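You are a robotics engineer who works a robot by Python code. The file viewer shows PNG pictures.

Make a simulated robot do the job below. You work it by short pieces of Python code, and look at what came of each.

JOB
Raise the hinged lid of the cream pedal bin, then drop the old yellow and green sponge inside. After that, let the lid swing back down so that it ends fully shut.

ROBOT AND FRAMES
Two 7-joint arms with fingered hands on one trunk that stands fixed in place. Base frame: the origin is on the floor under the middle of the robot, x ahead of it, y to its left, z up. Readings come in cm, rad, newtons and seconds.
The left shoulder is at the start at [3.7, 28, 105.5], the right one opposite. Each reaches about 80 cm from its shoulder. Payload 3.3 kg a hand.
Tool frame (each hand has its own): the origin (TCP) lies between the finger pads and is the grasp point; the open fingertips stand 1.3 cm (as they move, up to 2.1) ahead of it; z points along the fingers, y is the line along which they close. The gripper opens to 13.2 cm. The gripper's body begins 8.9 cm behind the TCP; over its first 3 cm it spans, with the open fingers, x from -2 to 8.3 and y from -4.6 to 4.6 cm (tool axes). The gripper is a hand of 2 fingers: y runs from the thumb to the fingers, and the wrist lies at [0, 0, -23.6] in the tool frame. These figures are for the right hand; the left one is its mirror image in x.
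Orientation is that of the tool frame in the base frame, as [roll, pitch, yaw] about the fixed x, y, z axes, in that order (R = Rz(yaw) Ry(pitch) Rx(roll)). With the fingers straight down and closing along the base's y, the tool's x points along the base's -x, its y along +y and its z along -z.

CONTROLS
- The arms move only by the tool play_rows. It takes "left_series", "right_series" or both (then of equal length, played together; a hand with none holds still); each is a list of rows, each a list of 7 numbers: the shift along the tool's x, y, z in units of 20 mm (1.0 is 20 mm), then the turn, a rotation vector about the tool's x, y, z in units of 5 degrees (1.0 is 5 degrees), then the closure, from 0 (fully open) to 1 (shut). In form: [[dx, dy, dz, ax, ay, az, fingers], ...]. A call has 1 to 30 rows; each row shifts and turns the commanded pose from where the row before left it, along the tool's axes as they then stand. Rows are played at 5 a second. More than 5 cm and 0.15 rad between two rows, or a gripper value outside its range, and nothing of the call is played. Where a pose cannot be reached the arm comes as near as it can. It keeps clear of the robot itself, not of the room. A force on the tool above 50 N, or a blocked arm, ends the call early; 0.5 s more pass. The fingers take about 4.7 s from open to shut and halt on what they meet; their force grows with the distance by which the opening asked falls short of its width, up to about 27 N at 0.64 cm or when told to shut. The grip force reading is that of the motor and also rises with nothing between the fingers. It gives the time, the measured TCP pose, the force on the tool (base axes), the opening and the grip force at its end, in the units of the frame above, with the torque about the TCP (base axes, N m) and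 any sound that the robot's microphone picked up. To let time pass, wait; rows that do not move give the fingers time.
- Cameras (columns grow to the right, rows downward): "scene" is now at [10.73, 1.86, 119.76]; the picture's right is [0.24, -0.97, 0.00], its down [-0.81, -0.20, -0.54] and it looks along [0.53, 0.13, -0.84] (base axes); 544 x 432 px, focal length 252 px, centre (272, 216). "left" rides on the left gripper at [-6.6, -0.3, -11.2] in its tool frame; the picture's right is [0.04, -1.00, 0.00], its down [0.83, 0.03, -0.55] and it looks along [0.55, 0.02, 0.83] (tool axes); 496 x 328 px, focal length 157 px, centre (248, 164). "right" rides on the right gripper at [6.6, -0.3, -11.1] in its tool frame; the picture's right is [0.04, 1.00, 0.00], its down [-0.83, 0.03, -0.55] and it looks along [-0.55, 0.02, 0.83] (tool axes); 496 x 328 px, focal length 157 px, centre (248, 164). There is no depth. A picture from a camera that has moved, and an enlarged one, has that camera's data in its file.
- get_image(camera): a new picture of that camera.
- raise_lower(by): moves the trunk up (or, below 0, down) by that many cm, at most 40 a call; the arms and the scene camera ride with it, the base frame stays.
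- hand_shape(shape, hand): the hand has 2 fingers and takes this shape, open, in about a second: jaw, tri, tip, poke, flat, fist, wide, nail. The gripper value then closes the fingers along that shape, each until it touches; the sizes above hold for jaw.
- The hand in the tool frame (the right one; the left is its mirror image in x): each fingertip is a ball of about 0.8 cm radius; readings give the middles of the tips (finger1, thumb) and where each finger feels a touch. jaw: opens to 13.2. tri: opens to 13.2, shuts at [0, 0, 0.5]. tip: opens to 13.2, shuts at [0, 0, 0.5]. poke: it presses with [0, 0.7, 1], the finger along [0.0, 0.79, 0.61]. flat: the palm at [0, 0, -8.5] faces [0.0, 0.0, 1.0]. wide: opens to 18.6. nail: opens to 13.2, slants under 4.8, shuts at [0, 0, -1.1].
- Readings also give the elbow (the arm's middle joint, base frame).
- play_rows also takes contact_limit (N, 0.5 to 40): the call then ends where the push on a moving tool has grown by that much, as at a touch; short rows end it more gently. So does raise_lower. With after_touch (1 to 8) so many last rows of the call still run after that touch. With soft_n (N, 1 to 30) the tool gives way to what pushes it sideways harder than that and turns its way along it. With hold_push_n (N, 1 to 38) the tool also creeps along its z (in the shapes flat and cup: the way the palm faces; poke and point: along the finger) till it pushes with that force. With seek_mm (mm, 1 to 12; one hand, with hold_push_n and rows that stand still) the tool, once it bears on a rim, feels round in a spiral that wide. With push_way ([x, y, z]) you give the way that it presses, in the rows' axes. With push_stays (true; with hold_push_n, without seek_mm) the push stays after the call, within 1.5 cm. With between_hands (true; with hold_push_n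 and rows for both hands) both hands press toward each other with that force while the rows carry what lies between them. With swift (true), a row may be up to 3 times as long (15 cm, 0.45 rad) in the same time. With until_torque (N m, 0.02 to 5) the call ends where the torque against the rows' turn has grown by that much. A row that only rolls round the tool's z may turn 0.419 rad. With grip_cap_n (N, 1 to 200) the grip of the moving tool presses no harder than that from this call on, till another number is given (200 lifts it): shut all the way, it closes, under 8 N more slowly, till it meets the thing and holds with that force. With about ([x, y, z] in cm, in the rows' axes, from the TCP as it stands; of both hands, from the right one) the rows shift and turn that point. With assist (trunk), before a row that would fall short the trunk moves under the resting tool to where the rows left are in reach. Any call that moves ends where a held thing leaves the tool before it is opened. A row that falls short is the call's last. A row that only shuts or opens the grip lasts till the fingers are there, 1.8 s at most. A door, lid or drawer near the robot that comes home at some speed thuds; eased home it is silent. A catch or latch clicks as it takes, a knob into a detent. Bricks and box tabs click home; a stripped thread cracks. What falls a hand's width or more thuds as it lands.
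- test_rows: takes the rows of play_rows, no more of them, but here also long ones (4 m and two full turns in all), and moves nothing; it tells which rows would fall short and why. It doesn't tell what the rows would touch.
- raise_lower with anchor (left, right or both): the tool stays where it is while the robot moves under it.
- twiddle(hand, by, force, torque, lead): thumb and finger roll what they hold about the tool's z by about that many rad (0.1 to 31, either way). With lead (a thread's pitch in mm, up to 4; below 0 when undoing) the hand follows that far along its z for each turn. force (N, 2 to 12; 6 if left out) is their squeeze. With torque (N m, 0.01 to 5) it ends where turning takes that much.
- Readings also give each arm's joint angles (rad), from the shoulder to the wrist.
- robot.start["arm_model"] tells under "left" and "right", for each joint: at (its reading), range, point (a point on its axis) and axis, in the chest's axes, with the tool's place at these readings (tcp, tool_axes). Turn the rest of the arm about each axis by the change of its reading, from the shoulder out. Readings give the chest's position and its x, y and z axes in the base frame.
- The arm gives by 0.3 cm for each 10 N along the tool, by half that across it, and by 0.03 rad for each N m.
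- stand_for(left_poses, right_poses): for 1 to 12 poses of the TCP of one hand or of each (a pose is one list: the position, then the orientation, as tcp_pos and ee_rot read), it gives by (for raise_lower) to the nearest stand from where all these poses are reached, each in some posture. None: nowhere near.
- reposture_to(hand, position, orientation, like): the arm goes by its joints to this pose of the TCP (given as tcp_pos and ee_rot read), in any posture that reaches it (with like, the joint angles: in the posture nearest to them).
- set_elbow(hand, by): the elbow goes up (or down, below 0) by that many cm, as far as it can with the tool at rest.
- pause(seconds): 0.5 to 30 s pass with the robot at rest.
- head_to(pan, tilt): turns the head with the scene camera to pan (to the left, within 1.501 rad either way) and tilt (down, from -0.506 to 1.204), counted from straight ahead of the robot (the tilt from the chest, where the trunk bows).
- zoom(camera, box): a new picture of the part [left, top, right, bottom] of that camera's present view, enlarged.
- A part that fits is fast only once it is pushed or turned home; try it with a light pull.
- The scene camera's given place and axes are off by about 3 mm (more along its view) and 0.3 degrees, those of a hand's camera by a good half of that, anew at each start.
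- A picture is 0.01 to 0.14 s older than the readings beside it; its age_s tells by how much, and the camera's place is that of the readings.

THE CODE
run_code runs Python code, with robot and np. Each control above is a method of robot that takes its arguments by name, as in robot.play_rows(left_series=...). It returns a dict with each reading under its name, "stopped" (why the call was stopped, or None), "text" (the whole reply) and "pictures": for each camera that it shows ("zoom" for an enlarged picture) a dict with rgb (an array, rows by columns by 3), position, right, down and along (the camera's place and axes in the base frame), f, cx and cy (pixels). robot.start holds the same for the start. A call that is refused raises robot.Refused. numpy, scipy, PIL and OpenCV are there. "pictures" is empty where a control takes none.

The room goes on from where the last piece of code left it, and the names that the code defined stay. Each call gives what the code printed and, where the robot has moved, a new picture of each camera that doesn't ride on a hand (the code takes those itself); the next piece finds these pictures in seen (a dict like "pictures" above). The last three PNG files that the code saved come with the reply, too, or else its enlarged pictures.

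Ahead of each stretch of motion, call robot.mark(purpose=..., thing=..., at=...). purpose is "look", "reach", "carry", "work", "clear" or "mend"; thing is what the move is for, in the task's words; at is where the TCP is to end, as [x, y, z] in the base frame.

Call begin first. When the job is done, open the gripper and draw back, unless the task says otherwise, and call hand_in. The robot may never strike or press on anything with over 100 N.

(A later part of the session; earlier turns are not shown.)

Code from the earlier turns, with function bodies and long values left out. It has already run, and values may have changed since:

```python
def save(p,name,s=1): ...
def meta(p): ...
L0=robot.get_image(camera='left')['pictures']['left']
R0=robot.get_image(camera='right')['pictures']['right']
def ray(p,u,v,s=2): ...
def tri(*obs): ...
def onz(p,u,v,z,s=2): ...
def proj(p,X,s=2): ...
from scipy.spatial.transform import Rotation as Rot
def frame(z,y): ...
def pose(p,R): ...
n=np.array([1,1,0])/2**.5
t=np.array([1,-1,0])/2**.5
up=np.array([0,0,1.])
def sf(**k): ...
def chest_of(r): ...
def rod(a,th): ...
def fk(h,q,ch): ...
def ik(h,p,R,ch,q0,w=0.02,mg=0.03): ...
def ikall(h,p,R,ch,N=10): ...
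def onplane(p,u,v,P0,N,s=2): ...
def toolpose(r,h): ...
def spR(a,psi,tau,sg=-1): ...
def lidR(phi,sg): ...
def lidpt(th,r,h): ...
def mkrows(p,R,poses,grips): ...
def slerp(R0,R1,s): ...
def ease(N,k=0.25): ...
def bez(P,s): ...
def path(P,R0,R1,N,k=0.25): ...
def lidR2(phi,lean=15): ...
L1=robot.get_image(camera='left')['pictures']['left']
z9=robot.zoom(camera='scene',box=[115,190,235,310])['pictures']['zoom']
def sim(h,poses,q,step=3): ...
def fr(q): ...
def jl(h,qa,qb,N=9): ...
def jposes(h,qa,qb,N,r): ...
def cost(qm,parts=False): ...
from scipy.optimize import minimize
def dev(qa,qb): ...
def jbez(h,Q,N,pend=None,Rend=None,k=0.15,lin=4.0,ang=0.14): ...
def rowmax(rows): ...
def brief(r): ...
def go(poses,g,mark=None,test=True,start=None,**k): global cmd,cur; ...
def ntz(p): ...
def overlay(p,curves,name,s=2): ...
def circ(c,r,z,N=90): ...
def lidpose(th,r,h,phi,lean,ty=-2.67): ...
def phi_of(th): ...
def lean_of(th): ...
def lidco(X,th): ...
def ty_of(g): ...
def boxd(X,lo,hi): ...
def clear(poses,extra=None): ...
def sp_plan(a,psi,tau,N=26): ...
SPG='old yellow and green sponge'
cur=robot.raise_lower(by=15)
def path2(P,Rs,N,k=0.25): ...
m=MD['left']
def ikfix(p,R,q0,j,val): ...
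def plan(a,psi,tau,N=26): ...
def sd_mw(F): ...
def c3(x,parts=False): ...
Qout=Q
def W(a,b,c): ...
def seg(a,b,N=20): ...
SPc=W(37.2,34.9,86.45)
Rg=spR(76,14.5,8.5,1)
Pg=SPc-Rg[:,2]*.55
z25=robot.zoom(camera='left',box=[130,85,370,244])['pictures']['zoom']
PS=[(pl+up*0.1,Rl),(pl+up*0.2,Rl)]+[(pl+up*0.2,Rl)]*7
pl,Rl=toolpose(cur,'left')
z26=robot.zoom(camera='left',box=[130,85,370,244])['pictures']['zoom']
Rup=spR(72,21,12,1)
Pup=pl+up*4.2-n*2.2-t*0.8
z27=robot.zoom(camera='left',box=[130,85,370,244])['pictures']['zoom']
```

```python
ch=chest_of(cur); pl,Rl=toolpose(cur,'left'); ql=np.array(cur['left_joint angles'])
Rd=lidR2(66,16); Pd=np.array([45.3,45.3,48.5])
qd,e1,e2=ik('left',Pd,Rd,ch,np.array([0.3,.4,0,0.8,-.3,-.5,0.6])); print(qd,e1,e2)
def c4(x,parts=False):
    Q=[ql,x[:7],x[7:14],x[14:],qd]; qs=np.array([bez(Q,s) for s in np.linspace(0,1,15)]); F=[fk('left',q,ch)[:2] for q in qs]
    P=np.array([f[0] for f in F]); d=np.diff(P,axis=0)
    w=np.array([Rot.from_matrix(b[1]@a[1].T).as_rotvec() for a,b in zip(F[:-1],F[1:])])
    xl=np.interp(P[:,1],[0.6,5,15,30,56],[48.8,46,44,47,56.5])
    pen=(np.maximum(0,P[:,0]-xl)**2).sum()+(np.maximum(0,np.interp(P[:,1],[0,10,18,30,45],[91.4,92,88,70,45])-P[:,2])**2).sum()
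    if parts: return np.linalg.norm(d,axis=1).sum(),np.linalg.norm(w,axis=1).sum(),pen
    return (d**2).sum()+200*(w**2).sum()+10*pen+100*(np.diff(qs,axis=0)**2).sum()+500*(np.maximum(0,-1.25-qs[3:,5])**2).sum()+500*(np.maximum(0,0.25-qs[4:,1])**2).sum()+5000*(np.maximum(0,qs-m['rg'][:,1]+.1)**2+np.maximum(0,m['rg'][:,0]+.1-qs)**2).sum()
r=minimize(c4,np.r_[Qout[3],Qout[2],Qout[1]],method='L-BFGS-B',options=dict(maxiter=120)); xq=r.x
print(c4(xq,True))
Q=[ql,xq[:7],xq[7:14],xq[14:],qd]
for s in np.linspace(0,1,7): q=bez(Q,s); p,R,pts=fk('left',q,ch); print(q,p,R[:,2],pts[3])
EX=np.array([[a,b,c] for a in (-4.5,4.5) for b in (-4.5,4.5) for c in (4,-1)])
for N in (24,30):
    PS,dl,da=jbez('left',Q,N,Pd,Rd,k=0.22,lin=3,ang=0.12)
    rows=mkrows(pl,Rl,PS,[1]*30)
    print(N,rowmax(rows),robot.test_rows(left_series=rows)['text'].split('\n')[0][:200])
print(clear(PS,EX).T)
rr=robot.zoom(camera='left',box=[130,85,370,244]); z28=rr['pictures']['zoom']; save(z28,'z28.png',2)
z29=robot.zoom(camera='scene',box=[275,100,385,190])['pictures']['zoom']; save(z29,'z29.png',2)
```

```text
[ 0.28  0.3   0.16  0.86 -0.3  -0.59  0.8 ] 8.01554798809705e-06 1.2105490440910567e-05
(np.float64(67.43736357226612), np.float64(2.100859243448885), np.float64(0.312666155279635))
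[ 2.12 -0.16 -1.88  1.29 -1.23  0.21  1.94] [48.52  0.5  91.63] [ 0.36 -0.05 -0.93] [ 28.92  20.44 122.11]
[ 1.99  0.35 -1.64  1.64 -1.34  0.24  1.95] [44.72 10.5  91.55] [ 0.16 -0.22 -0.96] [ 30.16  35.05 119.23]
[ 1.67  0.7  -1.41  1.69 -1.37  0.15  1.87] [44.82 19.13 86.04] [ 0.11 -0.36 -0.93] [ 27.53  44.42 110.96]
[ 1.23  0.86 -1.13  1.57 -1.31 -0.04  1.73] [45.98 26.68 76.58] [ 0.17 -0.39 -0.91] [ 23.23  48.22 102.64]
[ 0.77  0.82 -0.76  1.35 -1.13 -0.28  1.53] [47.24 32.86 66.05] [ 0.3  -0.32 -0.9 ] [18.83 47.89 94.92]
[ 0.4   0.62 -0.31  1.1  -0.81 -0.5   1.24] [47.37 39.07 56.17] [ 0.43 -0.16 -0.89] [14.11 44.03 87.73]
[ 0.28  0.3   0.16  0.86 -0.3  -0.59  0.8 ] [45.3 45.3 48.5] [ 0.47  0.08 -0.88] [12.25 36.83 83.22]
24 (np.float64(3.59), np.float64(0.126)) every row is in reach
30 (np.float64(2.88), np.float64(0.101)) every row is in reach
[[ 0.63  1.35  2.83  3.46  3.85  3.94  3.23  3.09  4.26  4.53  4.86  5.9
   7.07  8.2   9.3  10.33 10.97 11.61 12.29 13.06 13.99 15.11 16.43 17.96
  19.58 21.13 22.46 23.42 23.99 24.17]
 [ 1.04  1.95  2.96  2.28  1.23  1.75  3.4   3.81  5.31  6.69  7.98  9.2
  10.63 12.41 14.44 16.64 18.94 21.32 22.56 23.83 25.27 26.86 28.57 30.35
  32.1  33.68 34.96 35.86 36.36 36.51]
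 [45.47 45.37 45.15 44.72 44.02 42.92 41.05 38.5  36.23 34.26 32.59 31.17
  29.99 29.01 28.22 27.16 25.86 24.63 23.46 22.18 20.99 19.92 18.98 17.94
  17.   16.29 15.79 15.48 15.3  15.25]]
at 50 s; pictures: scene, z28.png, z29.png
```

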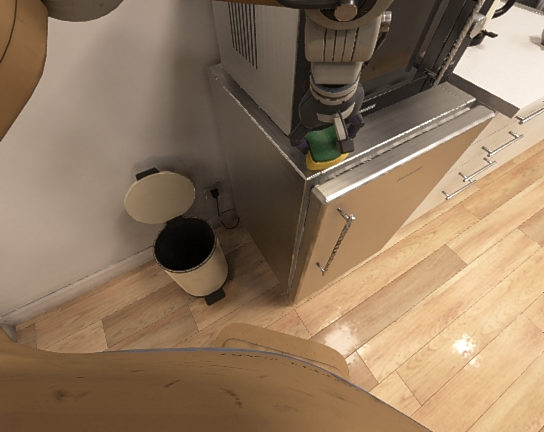

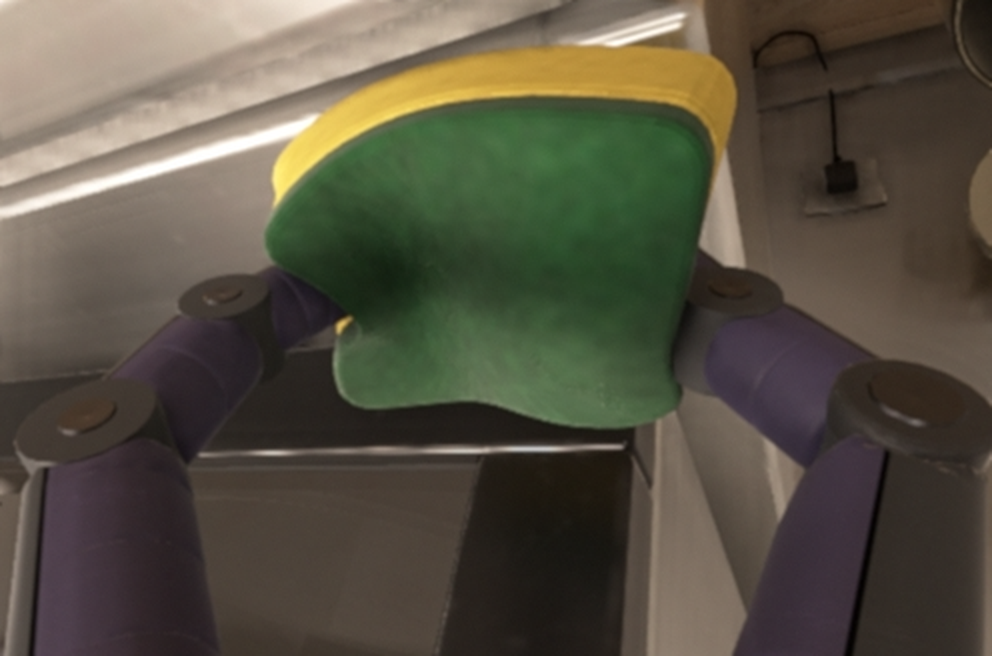

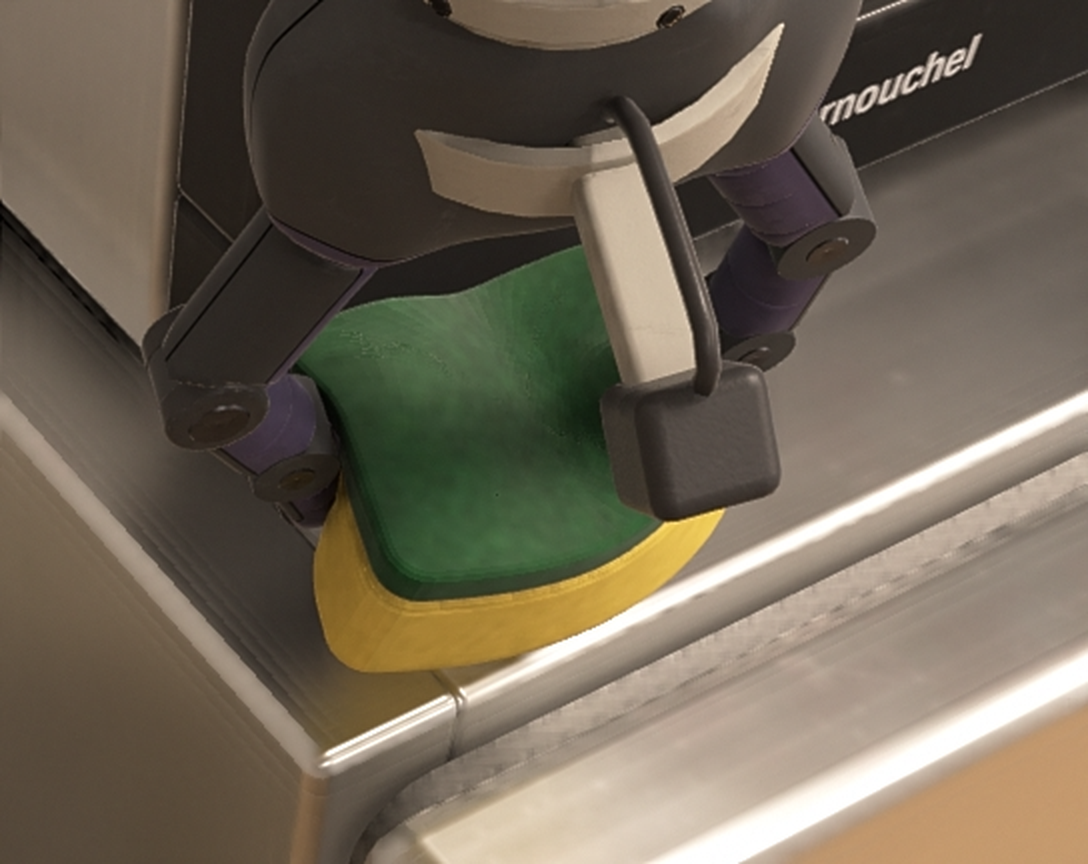

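```python
bump=np.sin(np.pi*np.clip((np.arange(30)+1)/13,0,1))**2
PS2=[(p+b_*(-n*1.2+up*0.6),R) for (p,R),b_ in zip(PS,bump)]
print(clear(PS2,EX).T[:2,:12])
go(PS2,1.0,('carry',SPG))
L7=robot.get_image(camera='left')['pictures']['left']; save(L7,'l7.png',2)
z30=robot.zoom(camera='scene',box=[75,130,255,310])['pictures']['zoom']; save(z30,'z30.png',2)
```

```text
[[0.66 1.43 2.94 3.87 4.37 4.53 3.81 3.42 4.28 4.67 4.89 5.9 ]
 [1.07 2.02 3.49 3.1  2.28 2.   3.92 4.08 5.31 6.69 7.98 9.2 ]]
rowmax (np.float64(3.09), np.float64(0.101))
stopped stopped in row 8 (left hand): the held thing left the tool; the commanded pose is now the measured one t 51.8
   left_tcp_pos: [43.79, 12.35, 90.58]
   left_ee_rot: [2.841, 0.058, 0.65]
   left_wrist_force: [-0.4, 0.0, 0.0]
   left_moment: [0.02, -0.03, 0.0]
   left_gripper_width: 1.96
   left_gripper_force: 0.1
   left_shape: jaw
   left_fingertips: [[-0.08, 1.37, 0.53], [-0.01, -1.96, 0.44]]
   left_joint angles: [2.063, 0.447, -1.784, 1.765, -1.162, 0.297, 2.056]
   left_elbow: [28.42, 38.02, 120.35]
   left joints allow a turn about the tool's z of: [5.236, -1.047]
   chest position: [1.81, 0.1, 109.58]
   heard: thud, thud
   stopped in row 8 (left hand): the held thing left the tool; the commanded pose is now the measured one
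err [ -1.51 -32.95  42.08] [ 13.51   6.79 -91.83]
at 52 s; pictures: scene, l7.png, z30.png
```

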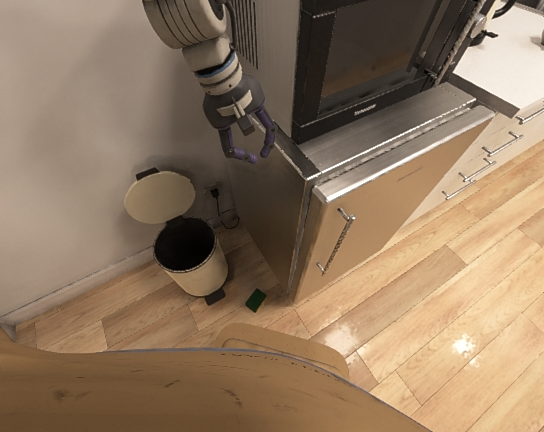

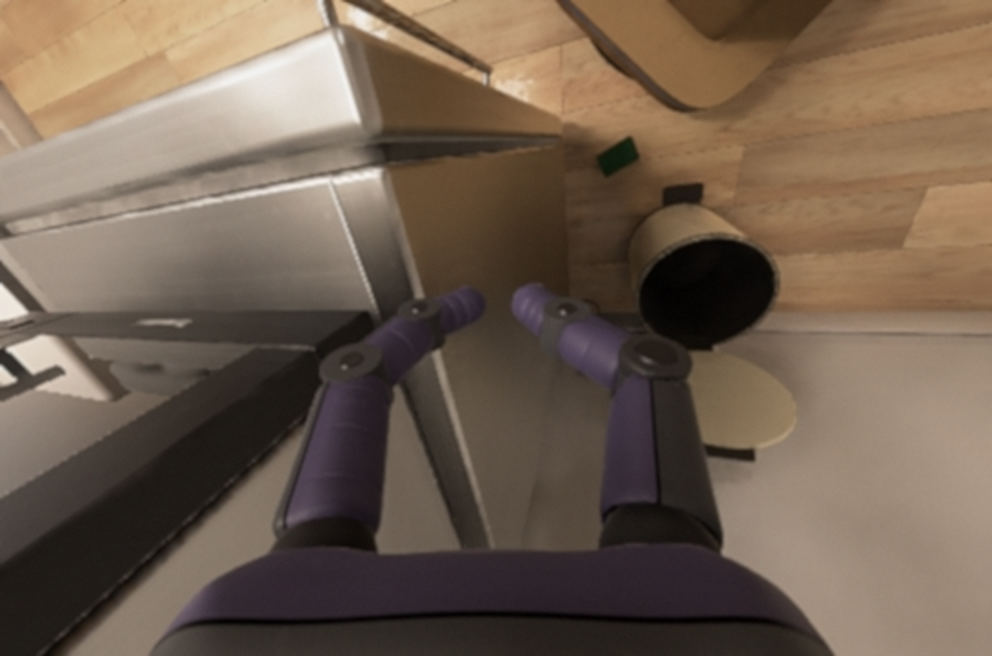

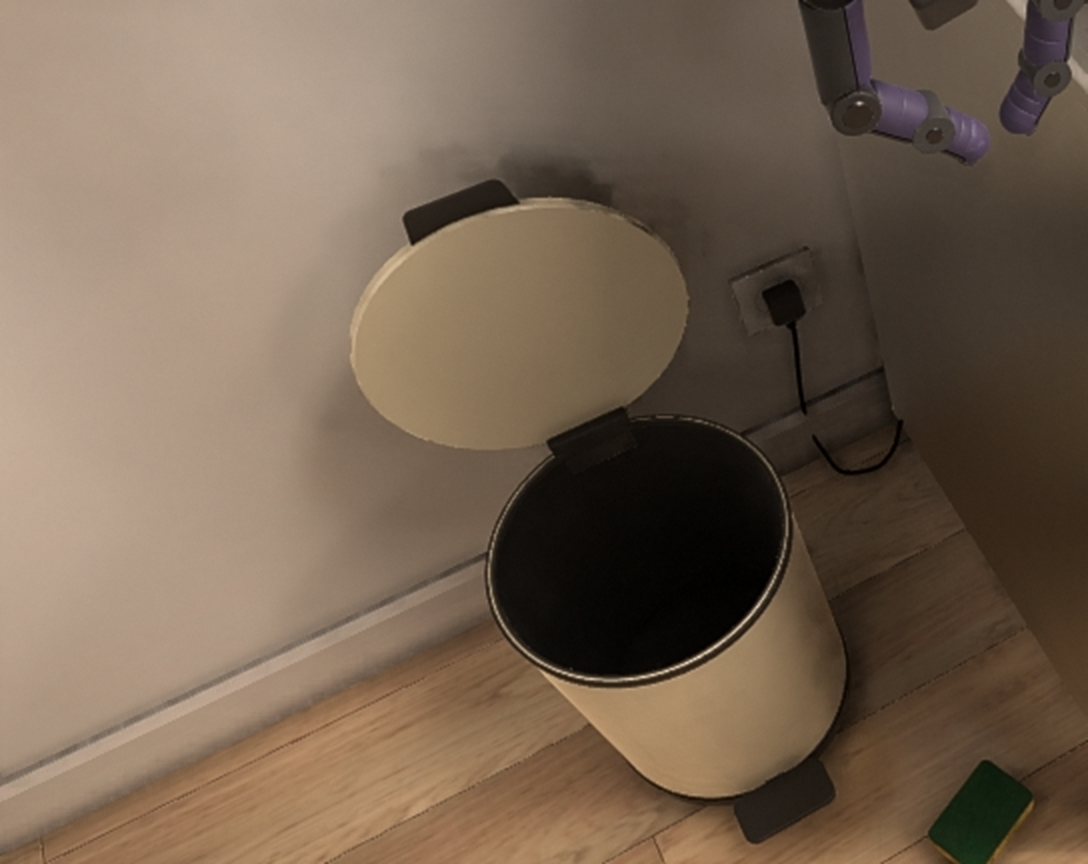

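```python
ch=chest_of(cur); pl,Rl=toolpose(cur,'left'); ql=np.array(cur['left_joint angles'])
z31=robot.zoom(camera='scene',box=[210,264,300,336])['pictures']['zoom']; save(z31,'z31.png',2)
z32=robot.zoom(camera='left',box=[270,45,360,105])['pictures']['zoom']; save(z32,'z32.png',2)
print(onz(z30,980,812,3.3),onz(L7,618,157,3.3))
S2=robot.get_image(camera='scene')['pictures']['scene']; save(S2,'s2.png',2); print(meta(S2)); print(cur['text'])
```

```text
[38.82 16.73  3.3 ] [38.14 16.37  3.3 ]
{'position': array([ 10.25,   1.67, 123.74]), 'right': array([ 0.24, -0.97, -0.  ]), 'down': array([-0.82, -0.2 , -0.54]), 'along': array([ 0.53,  0.13, -0.84]), 'f': 251.7, 'cx': 272.0, 'cy': 216.0, 'age_s': 0.038}
time: 51.8
left_tcp_pos: [43.79, 12.35, 90.58]
left_ee_rot: [2.841, 0.058, 0.65]
left_wrist_force: [-0.4, 0.0, 0.0]
left_moment: [0.02, -0.03, 0.0]
left_gripper_width: 1.96
left_gripper_force: 0.1
left_shape: jaw
left_fingertips: [[-0.08, 1.37, 0.53], [-0.01, -1.96, 0.44]]
left_joint angles: [2.063, 0.447, -1.784, 1.765, -1.162, 0.297, 2.056]
left_elbow: [28.42, 38.02, 120.35]
right_tcp_pos: [20.51, -21.57, 111.18]
right_ee_rot: [-3.007, -0.509, 3.006]
right_wrist_force: [-0.8, 0.1, 0.0]
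right_moment: [-0.01, -0.02, -0.02]
right_gripper_width: 13.18
right_gripper_force: 0.0
right_shape: jaw
right_fingertips: [[-0.02, 7.42, 0.52], [0.07, -7.38, 0.44]]
right_joint angles: [2.62, 0.492, -2.285, 1.817, 1.23, 2.007, -2.47]
right_elbow: [19.49, -39.97, 130.57]
left joints allow a turn about the tool's z of: [5.236, -1.047]
trunk travel left (down, up): [-37.7, 38.4]
chest position: [1.81, 0.1, 109.58]
chest axes: [[0.9978, -0.0002, -0.0664], [0.0002, 1.0, -0.0007], [0.0664, 0.0007, 0.9978]]
head pan, tilt: [0.244, 0.993]
heard: thud, thud
stopped in row 8 (left hand): the held thing left the tool; the commanded pose is now the measured one
at 52 s; pictures: z31.png, z32.png, s2.png
```

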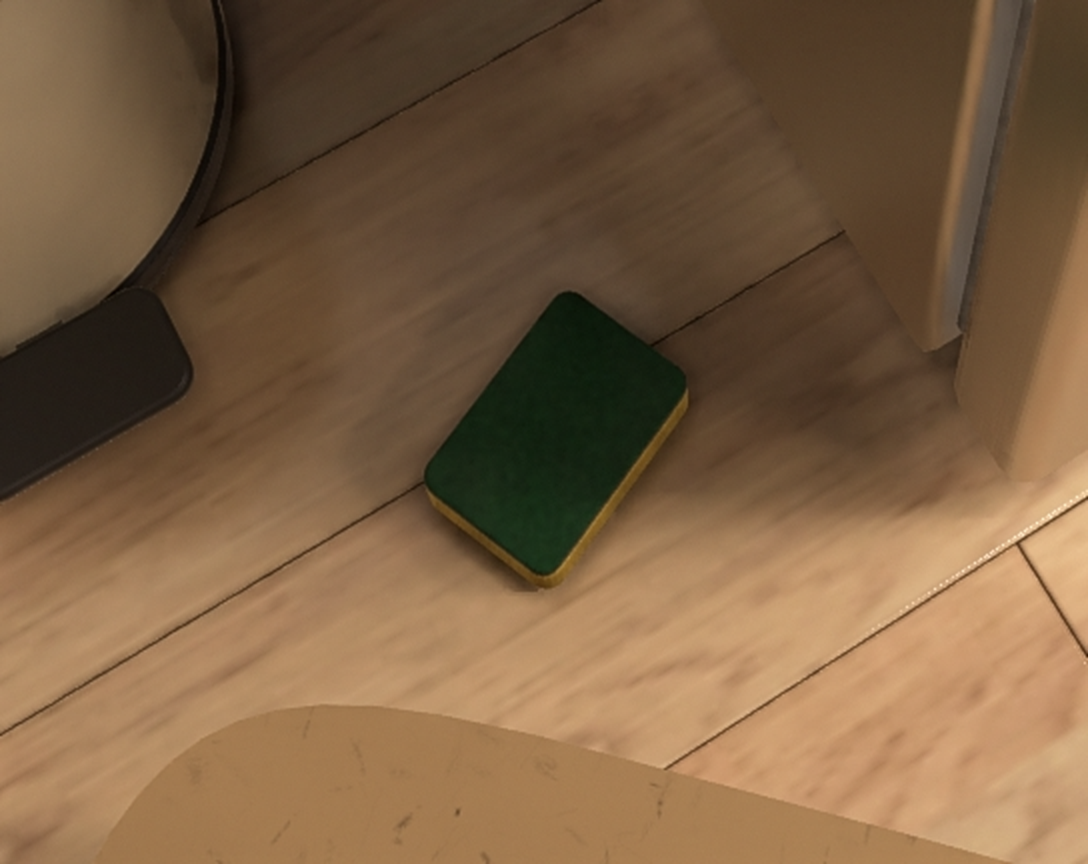

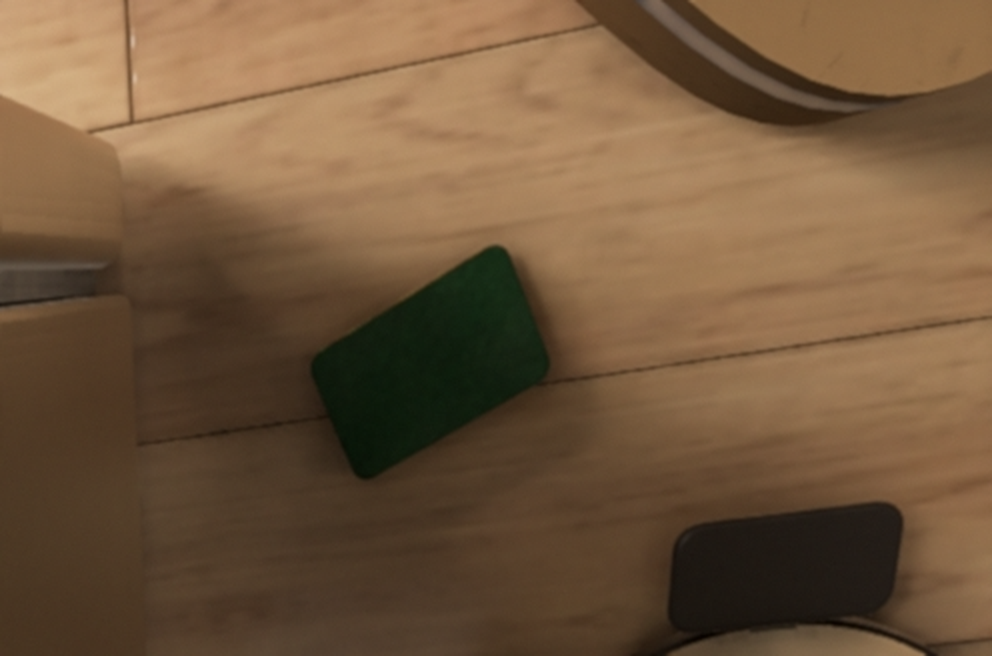

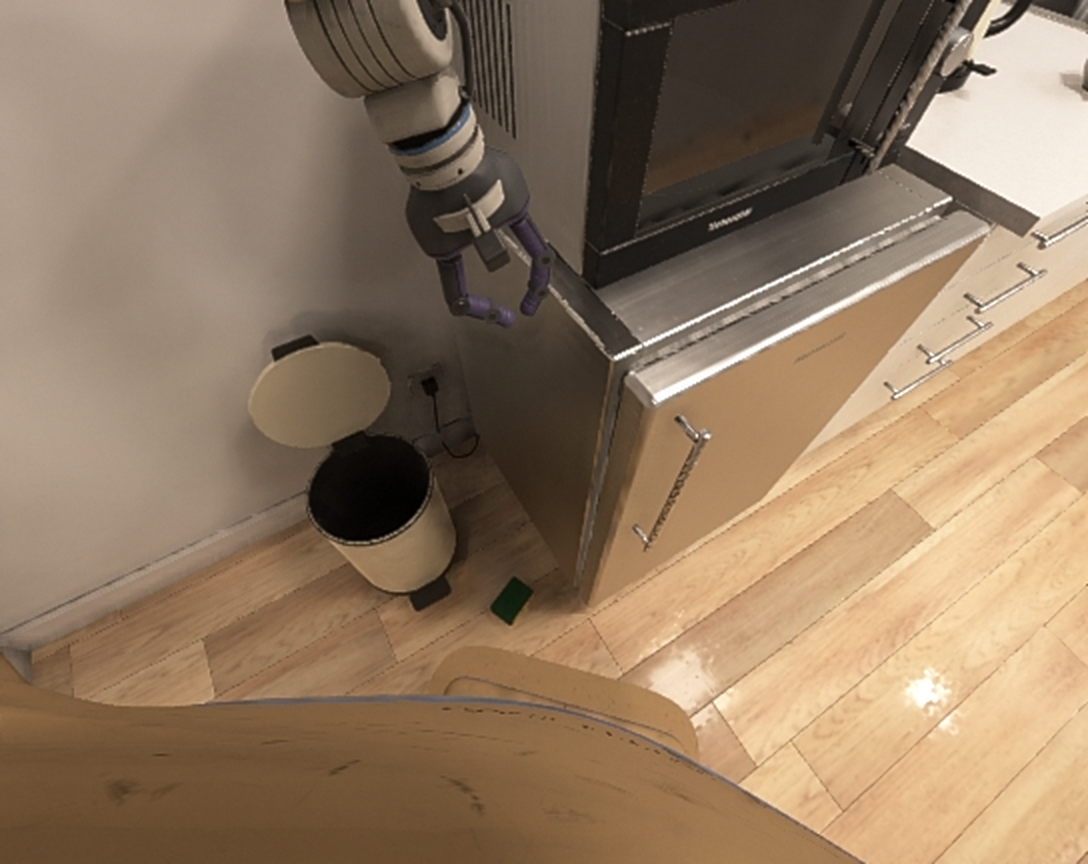

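```python
cA=np.array([onz(z31,*uv,3.3) for uv in ((568,288),(690,380),(546,578),(421,480))]); cB=np.array([onz(z32,*uv,3.3) for uv in ((360,482),(307,362),(503,241),(553,372))])
print(cA,cB,cA.mean(0),cB.mean(0))
for c in (cA,cB):
    l=(c[0]+c[1]-c[2]-c[3])/2; s=(c[0]+c[3]-c[1]-c[2])/2; print(np.linalg.norm(l),np.degrees(np.arctan2(l[1],l[0])),np.linalg.norm(s),np.degrees(np.arctan2(s[1],s[0])))
SF=(cA.mean(0)+cB.mean(0))/2; SF[2]=1.5
yaw=np.arctan2(l[1],l[0]); el=np.array([np.cos(yaw),np.sin(yaw),0]); es_=np.array([-np.sin(yaw),np.cos(yaw),0])
def flR(al,be,sg=1):
    al,be=np.radians([al,be]); z=-up*np.cos(al)+el*np.sin(al); z2=z*np.cos(be)-es_*np.sin(be); return frame(z2,sg*es_)
for al in (-5,5,12,20):
    print(al,[sf(left_poses=[pose(SF-flR(al,be)[:,2]*.5,flR(al,be))]) for be in (0,5,10)])
for z in (4,6,9,12,15,18,21,24):
    print(z,sf(left_poses=[pose([SF[0],SF[1],z],flR(15,3))]))
bd={}
for a in (20,45,70):
    d=np.array([np.cos(np.radians(a)),0,-np.sin(np.radians(a))]); o=np.array([12,36,72.])
    R=frame(d,[0,1,0]); last=None
    for r_ in np.arange(56,110,1.0):
        b=sf(left_poses=[pose(o+d*r_,R)])
        if b is not None: bd[(a,b)]=o+d*r_
        elif last is None and r_>70: break
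        last=b
for k in sorted(bd,key=lambda k:(-k[1],k[0])): print(k,bd[k])
```

```text
[[44.03 17.63  3.3 ]
 [41.68 11.97  3.3 ]
 [33.14 15.42  3.3 ]
 [35.46 21.12  3.3 ]] [[43.63 17.46  3.3 ]
 [41.37 11.72  3.3 ]
 [32.74 15.25  3.3 ]
 [35.09 20.98  3.3 ]] [38.57 16.53  3.3 ] [38.21 16.35  3.3 ]
9.228122800496347 -22.083710038172995 6.142285723880138 67.6624598375873
9.279031499191245 -22.346775804199172 6.176948413422723 68.08259702616195
-5 [None, None, None]
5 [None, None, None]
12 [None, None, None]
20 [None, None, None]
4 None
6 None
9 None
12 -30.0
15 -30.0
18 -30.0
21 -30.0
24 -30.0
(20, -30.0) [77.78 36.   48.06]
(45, -30.0) [60.79 36.   23.21]
(70, -30.0) [35.6  36.    7.16]
at 52 s; pictures: scene
```

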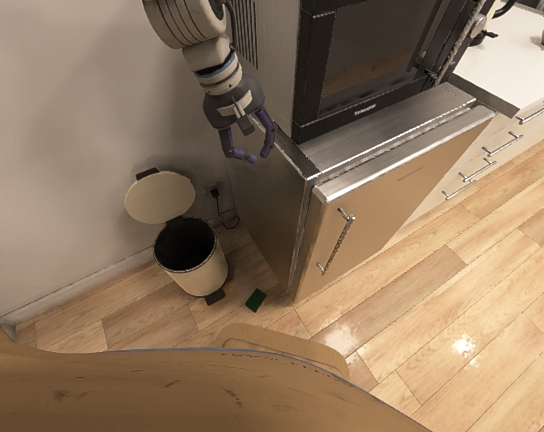

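```python
Rf=flR(13,0); Pa=np.array([37.5,20.0,51.0])
qa,e1,e2=ik('left',Pa,Rf,ch,np.array([0.2,.3,-.7,1.0,-.3,-.5,0.6])); print(qa,e1,e2,fk('left',qa,ch)[2][3:6])
def optpath(qa_,qb_,pen,x0=None,it=80):
    def c(x):
        Q=[qa_,x[:7],x[7:],qb_]; qs=np.array([bez(Q,s) for s in np.linspace(0,1,12)]); F=[fk('left',q,ch)[:2] for q in qs]
        P=np.array([f[0] for f in F]); d=np.diff(P,axis=0)
        w=np.array([Rot.from_matrix(b[1]@a[1].T).as_rotvec() for a,b in zip(F[:-1],F[1:])])
        return (d**2).sum()+200*(w**2).sum()+10*pen(P,qs)+100*(np.diff(qs,axis=0)**2).sum()+5000*(np.maximum(0,qs-m['rg'][:,1]+.1)**2+np.maximum(0,m['rg'][:,0]+.1-qs)**2).sum()
    r=minimize(c,np.r_[qa_+(qb_-qa_)/3,qa_+(qb_-qa_)*2/3],method='L-BFGS-B',options=dict(maxiter=it))
    return [qa_,r.x[:7],r.x[7:],qb_]
Q=optpath(ql,qa,lambda P,qs:(np.maximum(0,P[2:]@t-15)**2).sum())
for s in np.linspace(0,1,6): q=bez(Q,s); p,R,pts=fk('left',q,ch); print(q,p,R[:,2],pts[3])
PS,dl,da=jbez('left',Q,22,Pa,Rf,k=0.22,lin=3,ang=0.12)
rows=mkrows(pl,Rl,PS,[0.22]*30)
print(rowmax(rows),robot.test_rows(left_series=rows)['text'].split('\n')[0][:200]); print(clear(PS).T[:2])
# the knee's front at two trunk heights
S1=z9
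print('knee 105.6',tri((R0,472,57),(L0,612,192)), 'shin',tri((R0,475,96),(L0,597,157)))
save(L1,'l1.png',2)
```

```text
[ 0.07 -0.07 -0.12  1.41  0.03 -1.21  1.27] 0.0005134981452131482 0.000589011472030099 [[ 6.6  25.52 80.57]
 [25.62 22.75 75.04]
 [32.58 22.01 74.04]]
[ 2.06  0.45 -1.78  1.76 -1.16  0.3   2.06] [43.54 12.26 90.85] [ 0.14 -0.27 -0.95] [ 28.77  38.06 120.42]
[ 1.54  0.79 -1.47  1.99 -1.23 -0.03  2.13] [39.59 18.15 80.39] [ 0.13 -0.36 -0.92] [ 25.95  46.7  107.76]
[ 1.    0.85 -1.19  1.98 -1.13 -0.42  2.13] [38.96 19.59 70.8 ] [ 0.25 -0.36 -0.9 ] [21.3  48.05 97.83]
[ 0.52  0.68 -0.9   1.82 -0.87 -0.8   2.01] [39.85 18.7  62.47] [ 0.39 -0.27 -0.88] [15.76 44.53 88.76]
[ 0.19  0.35 -0.56  1.6  -0.48 -1.09  1.74] [39.44 19.49 55.4 ] [ 0.38 -0.09 -0.92] [ 9.3  36.57 82.2 ]
[ 0.07 -0.07 -0.12  1.41  0.03 -1.21  1.27] [37.5 20.  51. ] [ 0.21 -0.09 -0.97] [ 6.6  25.52 80.57]
(np.float64(3.25), np.float64(0.135)) every row is in reach
[[ 6.36  5.42  4.48  4.54  5.69  7.04  8.06  8.72  9.07  9.27  9.5   9.92
  10.63 11.09 10.81 10.79 10.94 10.87 10.91 10.99 11.05 11.07]
 [ 4.42  4.96  6.02  7.45  8.99 10.73 12.77 14.9  16.98 18.74 18.96 19.03
  19.35 19.91 20.71 21.71 22.88 24.03 24.22 24.42 24.56 24.62]]
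knee 105.6 (array([13.24,  0.05, 55.6 ]), array([0.11, 0.11])) shin (array([17.61, -0.25, 41.83]), array([0., 0.]))
at 52 s; pictures: scene, l1.png
```

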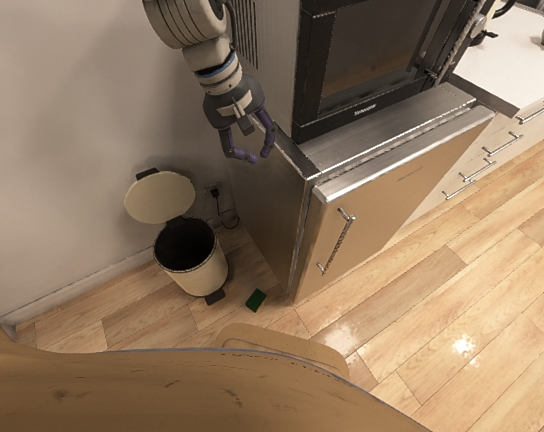

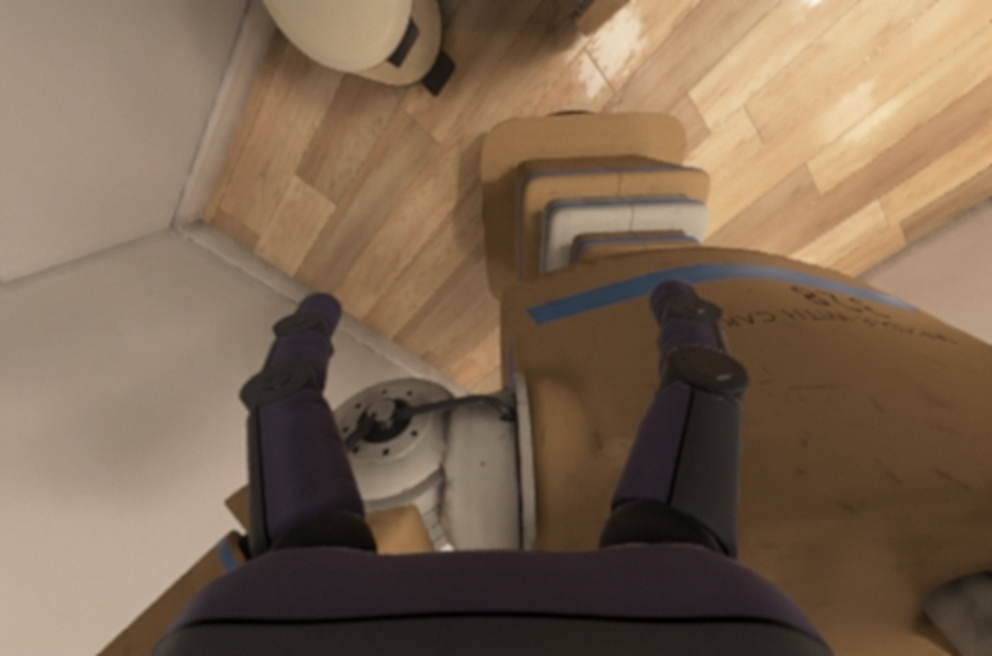

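```python
r_=go(PS,0.22,('mend',SPG))
if r_ is not None and r_['stopped'] is None and np.linalg.norm(toolpose(cur,'left')[0]-Pa)<1:
    robot.mark(purpose='mend',thing=SPG,at=[37.5,20.0,13.5])
    cur=robot.raise_lower(by=-37.5); print(cur['text'])
    L8=robot.get_image(camera='left')['pictures']['left']; save(L8,'l8.png',2)
```

```text
rowmax (np.float64(3.25), np.float64(0.135))
stopped None t 57.8
   left_tcp_pos: [37.52, 20.01, 51.13]
   left_ee_rot: [3.136, 0.228, 2.75]
   left_wrist_force: [0.3, 0.6, 0.0]
   left_moment: [-0.02, -0.02, 0.01]
   left_gripper_width: 10.04
   left_gripper_force: 0.1
   left_shape: jaw
   left_fingertips: [[0.0, 5.86, 0.45], [-0.02, -6.0, 0.56]]
   left_joint angles: [0.621, 0.476, -1.162, 1.353, -0.799, -0.784, 3.016]
   left_elbow: [18.65, 39.03, 87.16]
   left joints allow a turn about the tool's z of: [6.283, -1.92]
   chest position: [1.74, 0.04, 109.4]
err [0.02 0.01 0.13] [ 0.26 -0.18 -0.02]
time: 62.9
left_tcp_pos: [37.51, 19.83, 13.68]
left_ee_rot: [3.141, 0.224, 2.749]
left_wrist_force: [-0.6, -0.5, 0.2]
left_moment: [0.0, -0.02, 0.01]
left_gripper_width: 10.04
left_gripper_force: 0.0
left_shape: jaw
left_fingertips: [[0.0, 5.86, 0.45], [-0.02, -6.0, 0.56]]
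left_joint angles: [0.314, 0.243, -0.367, 1.688, -0.497, -1.21, 2.089]
left_elbow: [9.74, 34.02, 42.68]
right_tcp_pos: [22.08, -21.55, 72.66]
right_ee_rot: [-2.995, -0.586, 3.003]
right_wrist_force: [0.2, -0.4, 0.1]
right_moment: [-0.01, 0.0, 0.0]
right_gripper_width: 13.18
right_gripper_force: 0.0
right_shape: jaw
right_fingertips: [[-0.02, 7.42, 0.52], [0.07, -7.38, 0.44]]
right_joint angles: [2.751, 0.593, -1.88, 2.021, 1.286, 2.004, -2.016]
right_elbow: [30.15, -42.13, 87.73]
trunk travel left (down, up): [-0.2, 75.9]
chest position: [9.24, 0.09, 71.94]
chest axes: [[0.9027, 0.0001, -0.4302], [0.0, 1.0, 0.0002], [0.4302, -0.0002, 0.9027]]
head pan, tilt: [0.244, 0.993]
the right hand was carried 1.6 cm aside
at 63 s; pictures: scene, l8.png
```

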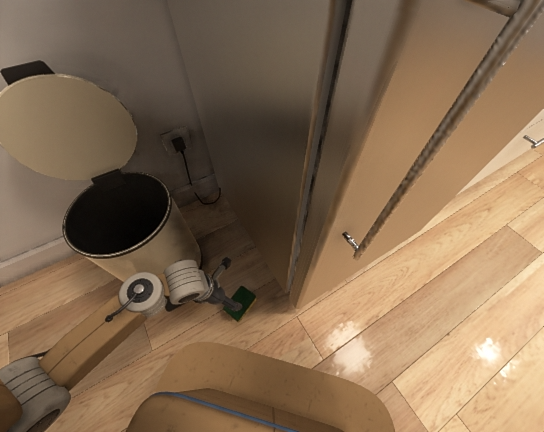

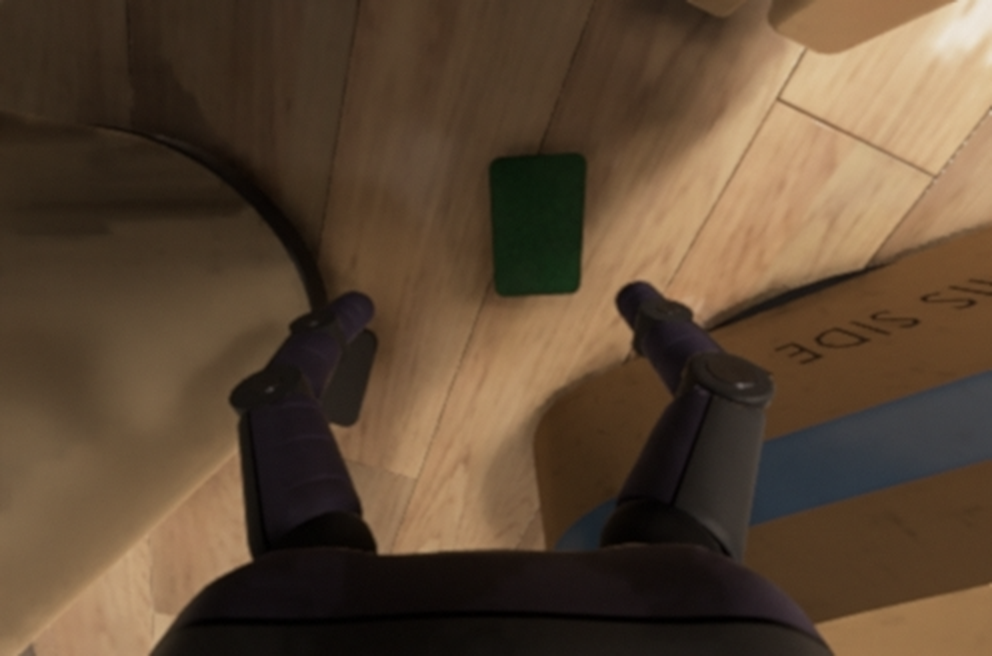

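```python
ch=chest_of(cur); pl,Rl=toolpose(cur,'left'); ql=np.array(cur['left_joint angles'])
cC=np.array([onz(L8,*uv,3.3) for uv in ((489,157),(587,152),(579,294),(495,297))]); print(cC,cC.mean(0))
l=(cC[0]+cC[1]-cC[2]-cC[3])/2; s=(cC[0]+cC[3]-cC[1]-cC[2])/2; print(np.linalg.norm(l),np.degrees(np.arctan2(l[1],l[0])),np.linalg.norm(s))
SF=np.r_[(cC.mean(0)[:2]*2+cA.mean(0)[:2])/3,1.3]-es_*0.15
Rf=flR(10,0); Pf=SF-Rf[:,2]*.5; print(Pf)
PS=path([pl,Pf-Rf[:,2]*7,Pf],Rl,Rf,14)
for p,R in PS[6:]: print([(np.round((p+R@f-SF)@es_,1),np.round((p+R@f)[2],1)) for f in np.array(cur['left_fingertips'])])
print(robot.test_rows(left_series=mkrows(pl,Rl,PS,[.22]*14))['text'])
```

```text
[[44.14 17.32  3.3 ]
 [41.79 11.56  3.3 ]
 [33.25 15.1   3.3 ]
 [35.62 20.83  3.3 ]] [38.7 16.2  3.3]
9.233659785090598 -22.42924339213632 6.209319440210166
[38.52 16.21  1.79]
[(np.float64(6.5), np.float64(7.5)), (np.float64(-5.3), np.float64(7.4))]
[(np.float64(6.3), np.float64(6.5)), (np.float64(-5.5), np.float64(6.3))]
[(np.float64(6.1), np.float64(5.4)), (np.float64(-5.7), np.float64(5.3))]
[(np.float64(6.0), np.float64(4.3)), (np.float64(-5.9), np.float64(4.2))]
[(np.float64(5.9), np.float64(3.2)), (np.float64(-5.9), np.float64(3.1))]
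[(np.float64(5.9), np.float64(2.3)), (np.float64(-6.0), np.float64(2.2))]
[(np.float64(5.9), np.float64(1.6)), (np.float64(-6.0), np.float64(1.5))]
[(np.float64(5.9), np.float64(1.3)), (np.float64(-6.0), np.float64(1.2))]
every row is in reach
left fingertips at the last pose, as now bent (base frame): [[40.9, 21.7, 1.2], [36.3, 10.7, 1.2]]
at 63 s; pictures: scene
```

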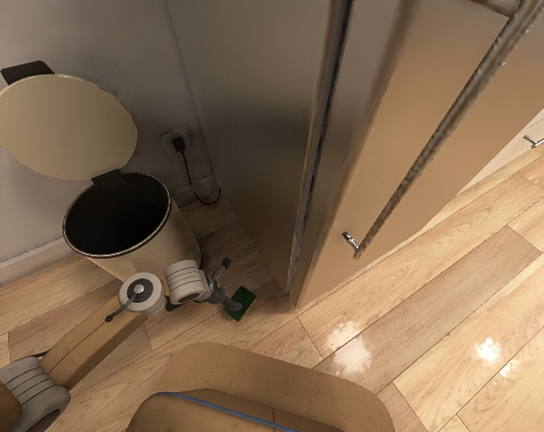

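```python
r_=go(PS,0.22,('mend',SPG),contact_limit=5)
pl,Rl=toolpose(cur,'left')
if r_['stopped'] is None and np.linalg.norm(pl-Pf)<0.5:
    go([(pl,Rl)]*6,0.635,('mend',SPG))
z33=robot.zoom(camera='left',box=[130,65,370,224])['pictures']['zoom']; save(z33,'z33.png',2)
```

```text
rowmax (np.float64(1.1), np.float64(0.004))
stopped None t 68.5
   left_tcp_pos: [38.34, 16.25, 1.66]
   left_ee_rot: [3.138, 0.18, 2.752]
   left_wrist_force: [-0.3, -0.1, -0.2]
   left_moment: [0.01, 0.02, 0.02]
   left_gripper_width: 10.04
   left_gripper_force: 0.1
   left_shape: jaw
   left_fingertips: [[0.0, 5.86, 0.45], [-0.02, -6.0, 0.56]]
   left_joint angles: [0.579, 0.091, -0.661, 0.915, -0.148, -0.785, 1.96]
   left_elbow: [16.83, 28.81, 42.65]
   left joints allow a turn about the tool's z of: [6.283, -1.396]
   chest position: [9.26, 0.07, 71.93]
err [-0.18  0.04 -0.13] [ 0.07 -0.37  0.06]
rowmax (np.float64(0.0), np.float64(0.0))
stopped None t 71.2
   left_tcp_pos: [38.34, 16.24, 1.68]
   left_ee_rot: [3.138, 0.18, 2.752]
   left_wrist_force: [-0.7, -0.1, 0.4]
   left_mean force: [-0.05, -0.08, -0.12]
   left_moment: [-0.01, 0.03, 0.04]
   left_gripper_width: 4.6
   left_gripper_force: 0.7
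   left_shape: jaw
   left_fingertips: [[0.03, 2.89, 0.59], [0.02, -3.6, 0.49]]
   left_joint angles: [0.578, 0.093, -0.661, 0.916, -0.148, -0.785, 1.96]
   left_elbow: [17.18, 29.0, 42.88]
   left joints allow a turn about the tool's z of: [6.283, -1.396]
   chest position: [9.26, 0.07, 71.93]
err [ 0.   -0.01  0.02] [0. 0. 0.]
at 71 s; pictures: scene, z33.png
```

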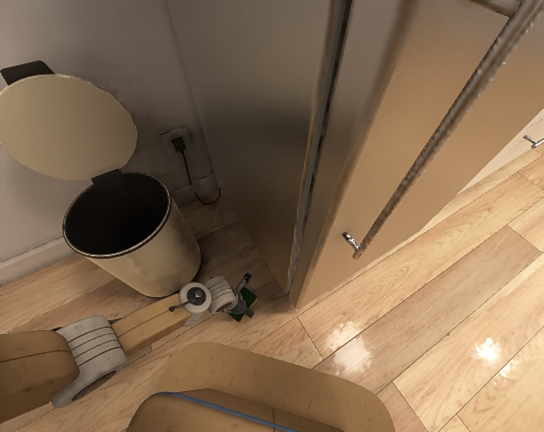

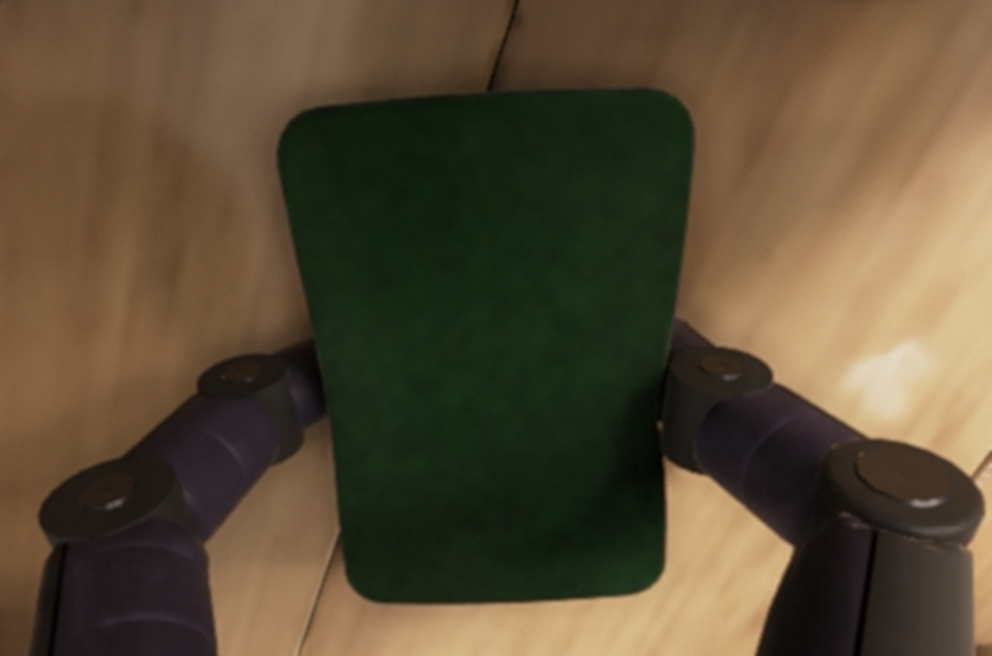

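```python
pl,Rl=toolpose(cur,'left')
PS=[(pl,Rl)]*2+path([pl,pl+up*7+np.array([-0.8,0.8,0])],Rl,Rl,9)
go(PS,0.70,('mend',SPG))
z34=robot.zoom(camera='left',box=[130,65,370,224])['pictures']['zoom']; save(z34,'z34.png',2)
z35=robot.zoom(camera='scene',box=[170,250,290,346])['pictures']['zoom']; save(z35,'z35.png',2)
```

```text
rowmax (np.float64(0.96), np.float64(0.0))
stopped None t 74.1
   left_tcp_pos: [37.78, 17.11, 8.72]
   left_ee_rot: [3.138, 0.181, 2.752]
   left_wrist_force: [-0.2, 0.2, 0.2]
   left_moment: [-0.01, 0.0, -0.03]
   left_gripper_width: 3.86
   left_gripper_force: 1.3
   left_shape: jaw
   left_fingertips: [[0.01, 2.5, 0.46], [-0.11, -3.27, 0.57]]
   left_joint angles: [0.436, 0.202, -0.567, 1.405, -0.284, -1.093, 2.04]
   left_elbow: [13.16, 32.65, 42.42]
   left joints allow a turn about the tool's z of: [6.283, -1.396]
   chest position: [9.29, -0.09, 71.94]
err [0.24 0.07 0.04] [-0.02 -0.05  0.  ]
at 74 s; pictures: scene, z34.png, z35.png
```

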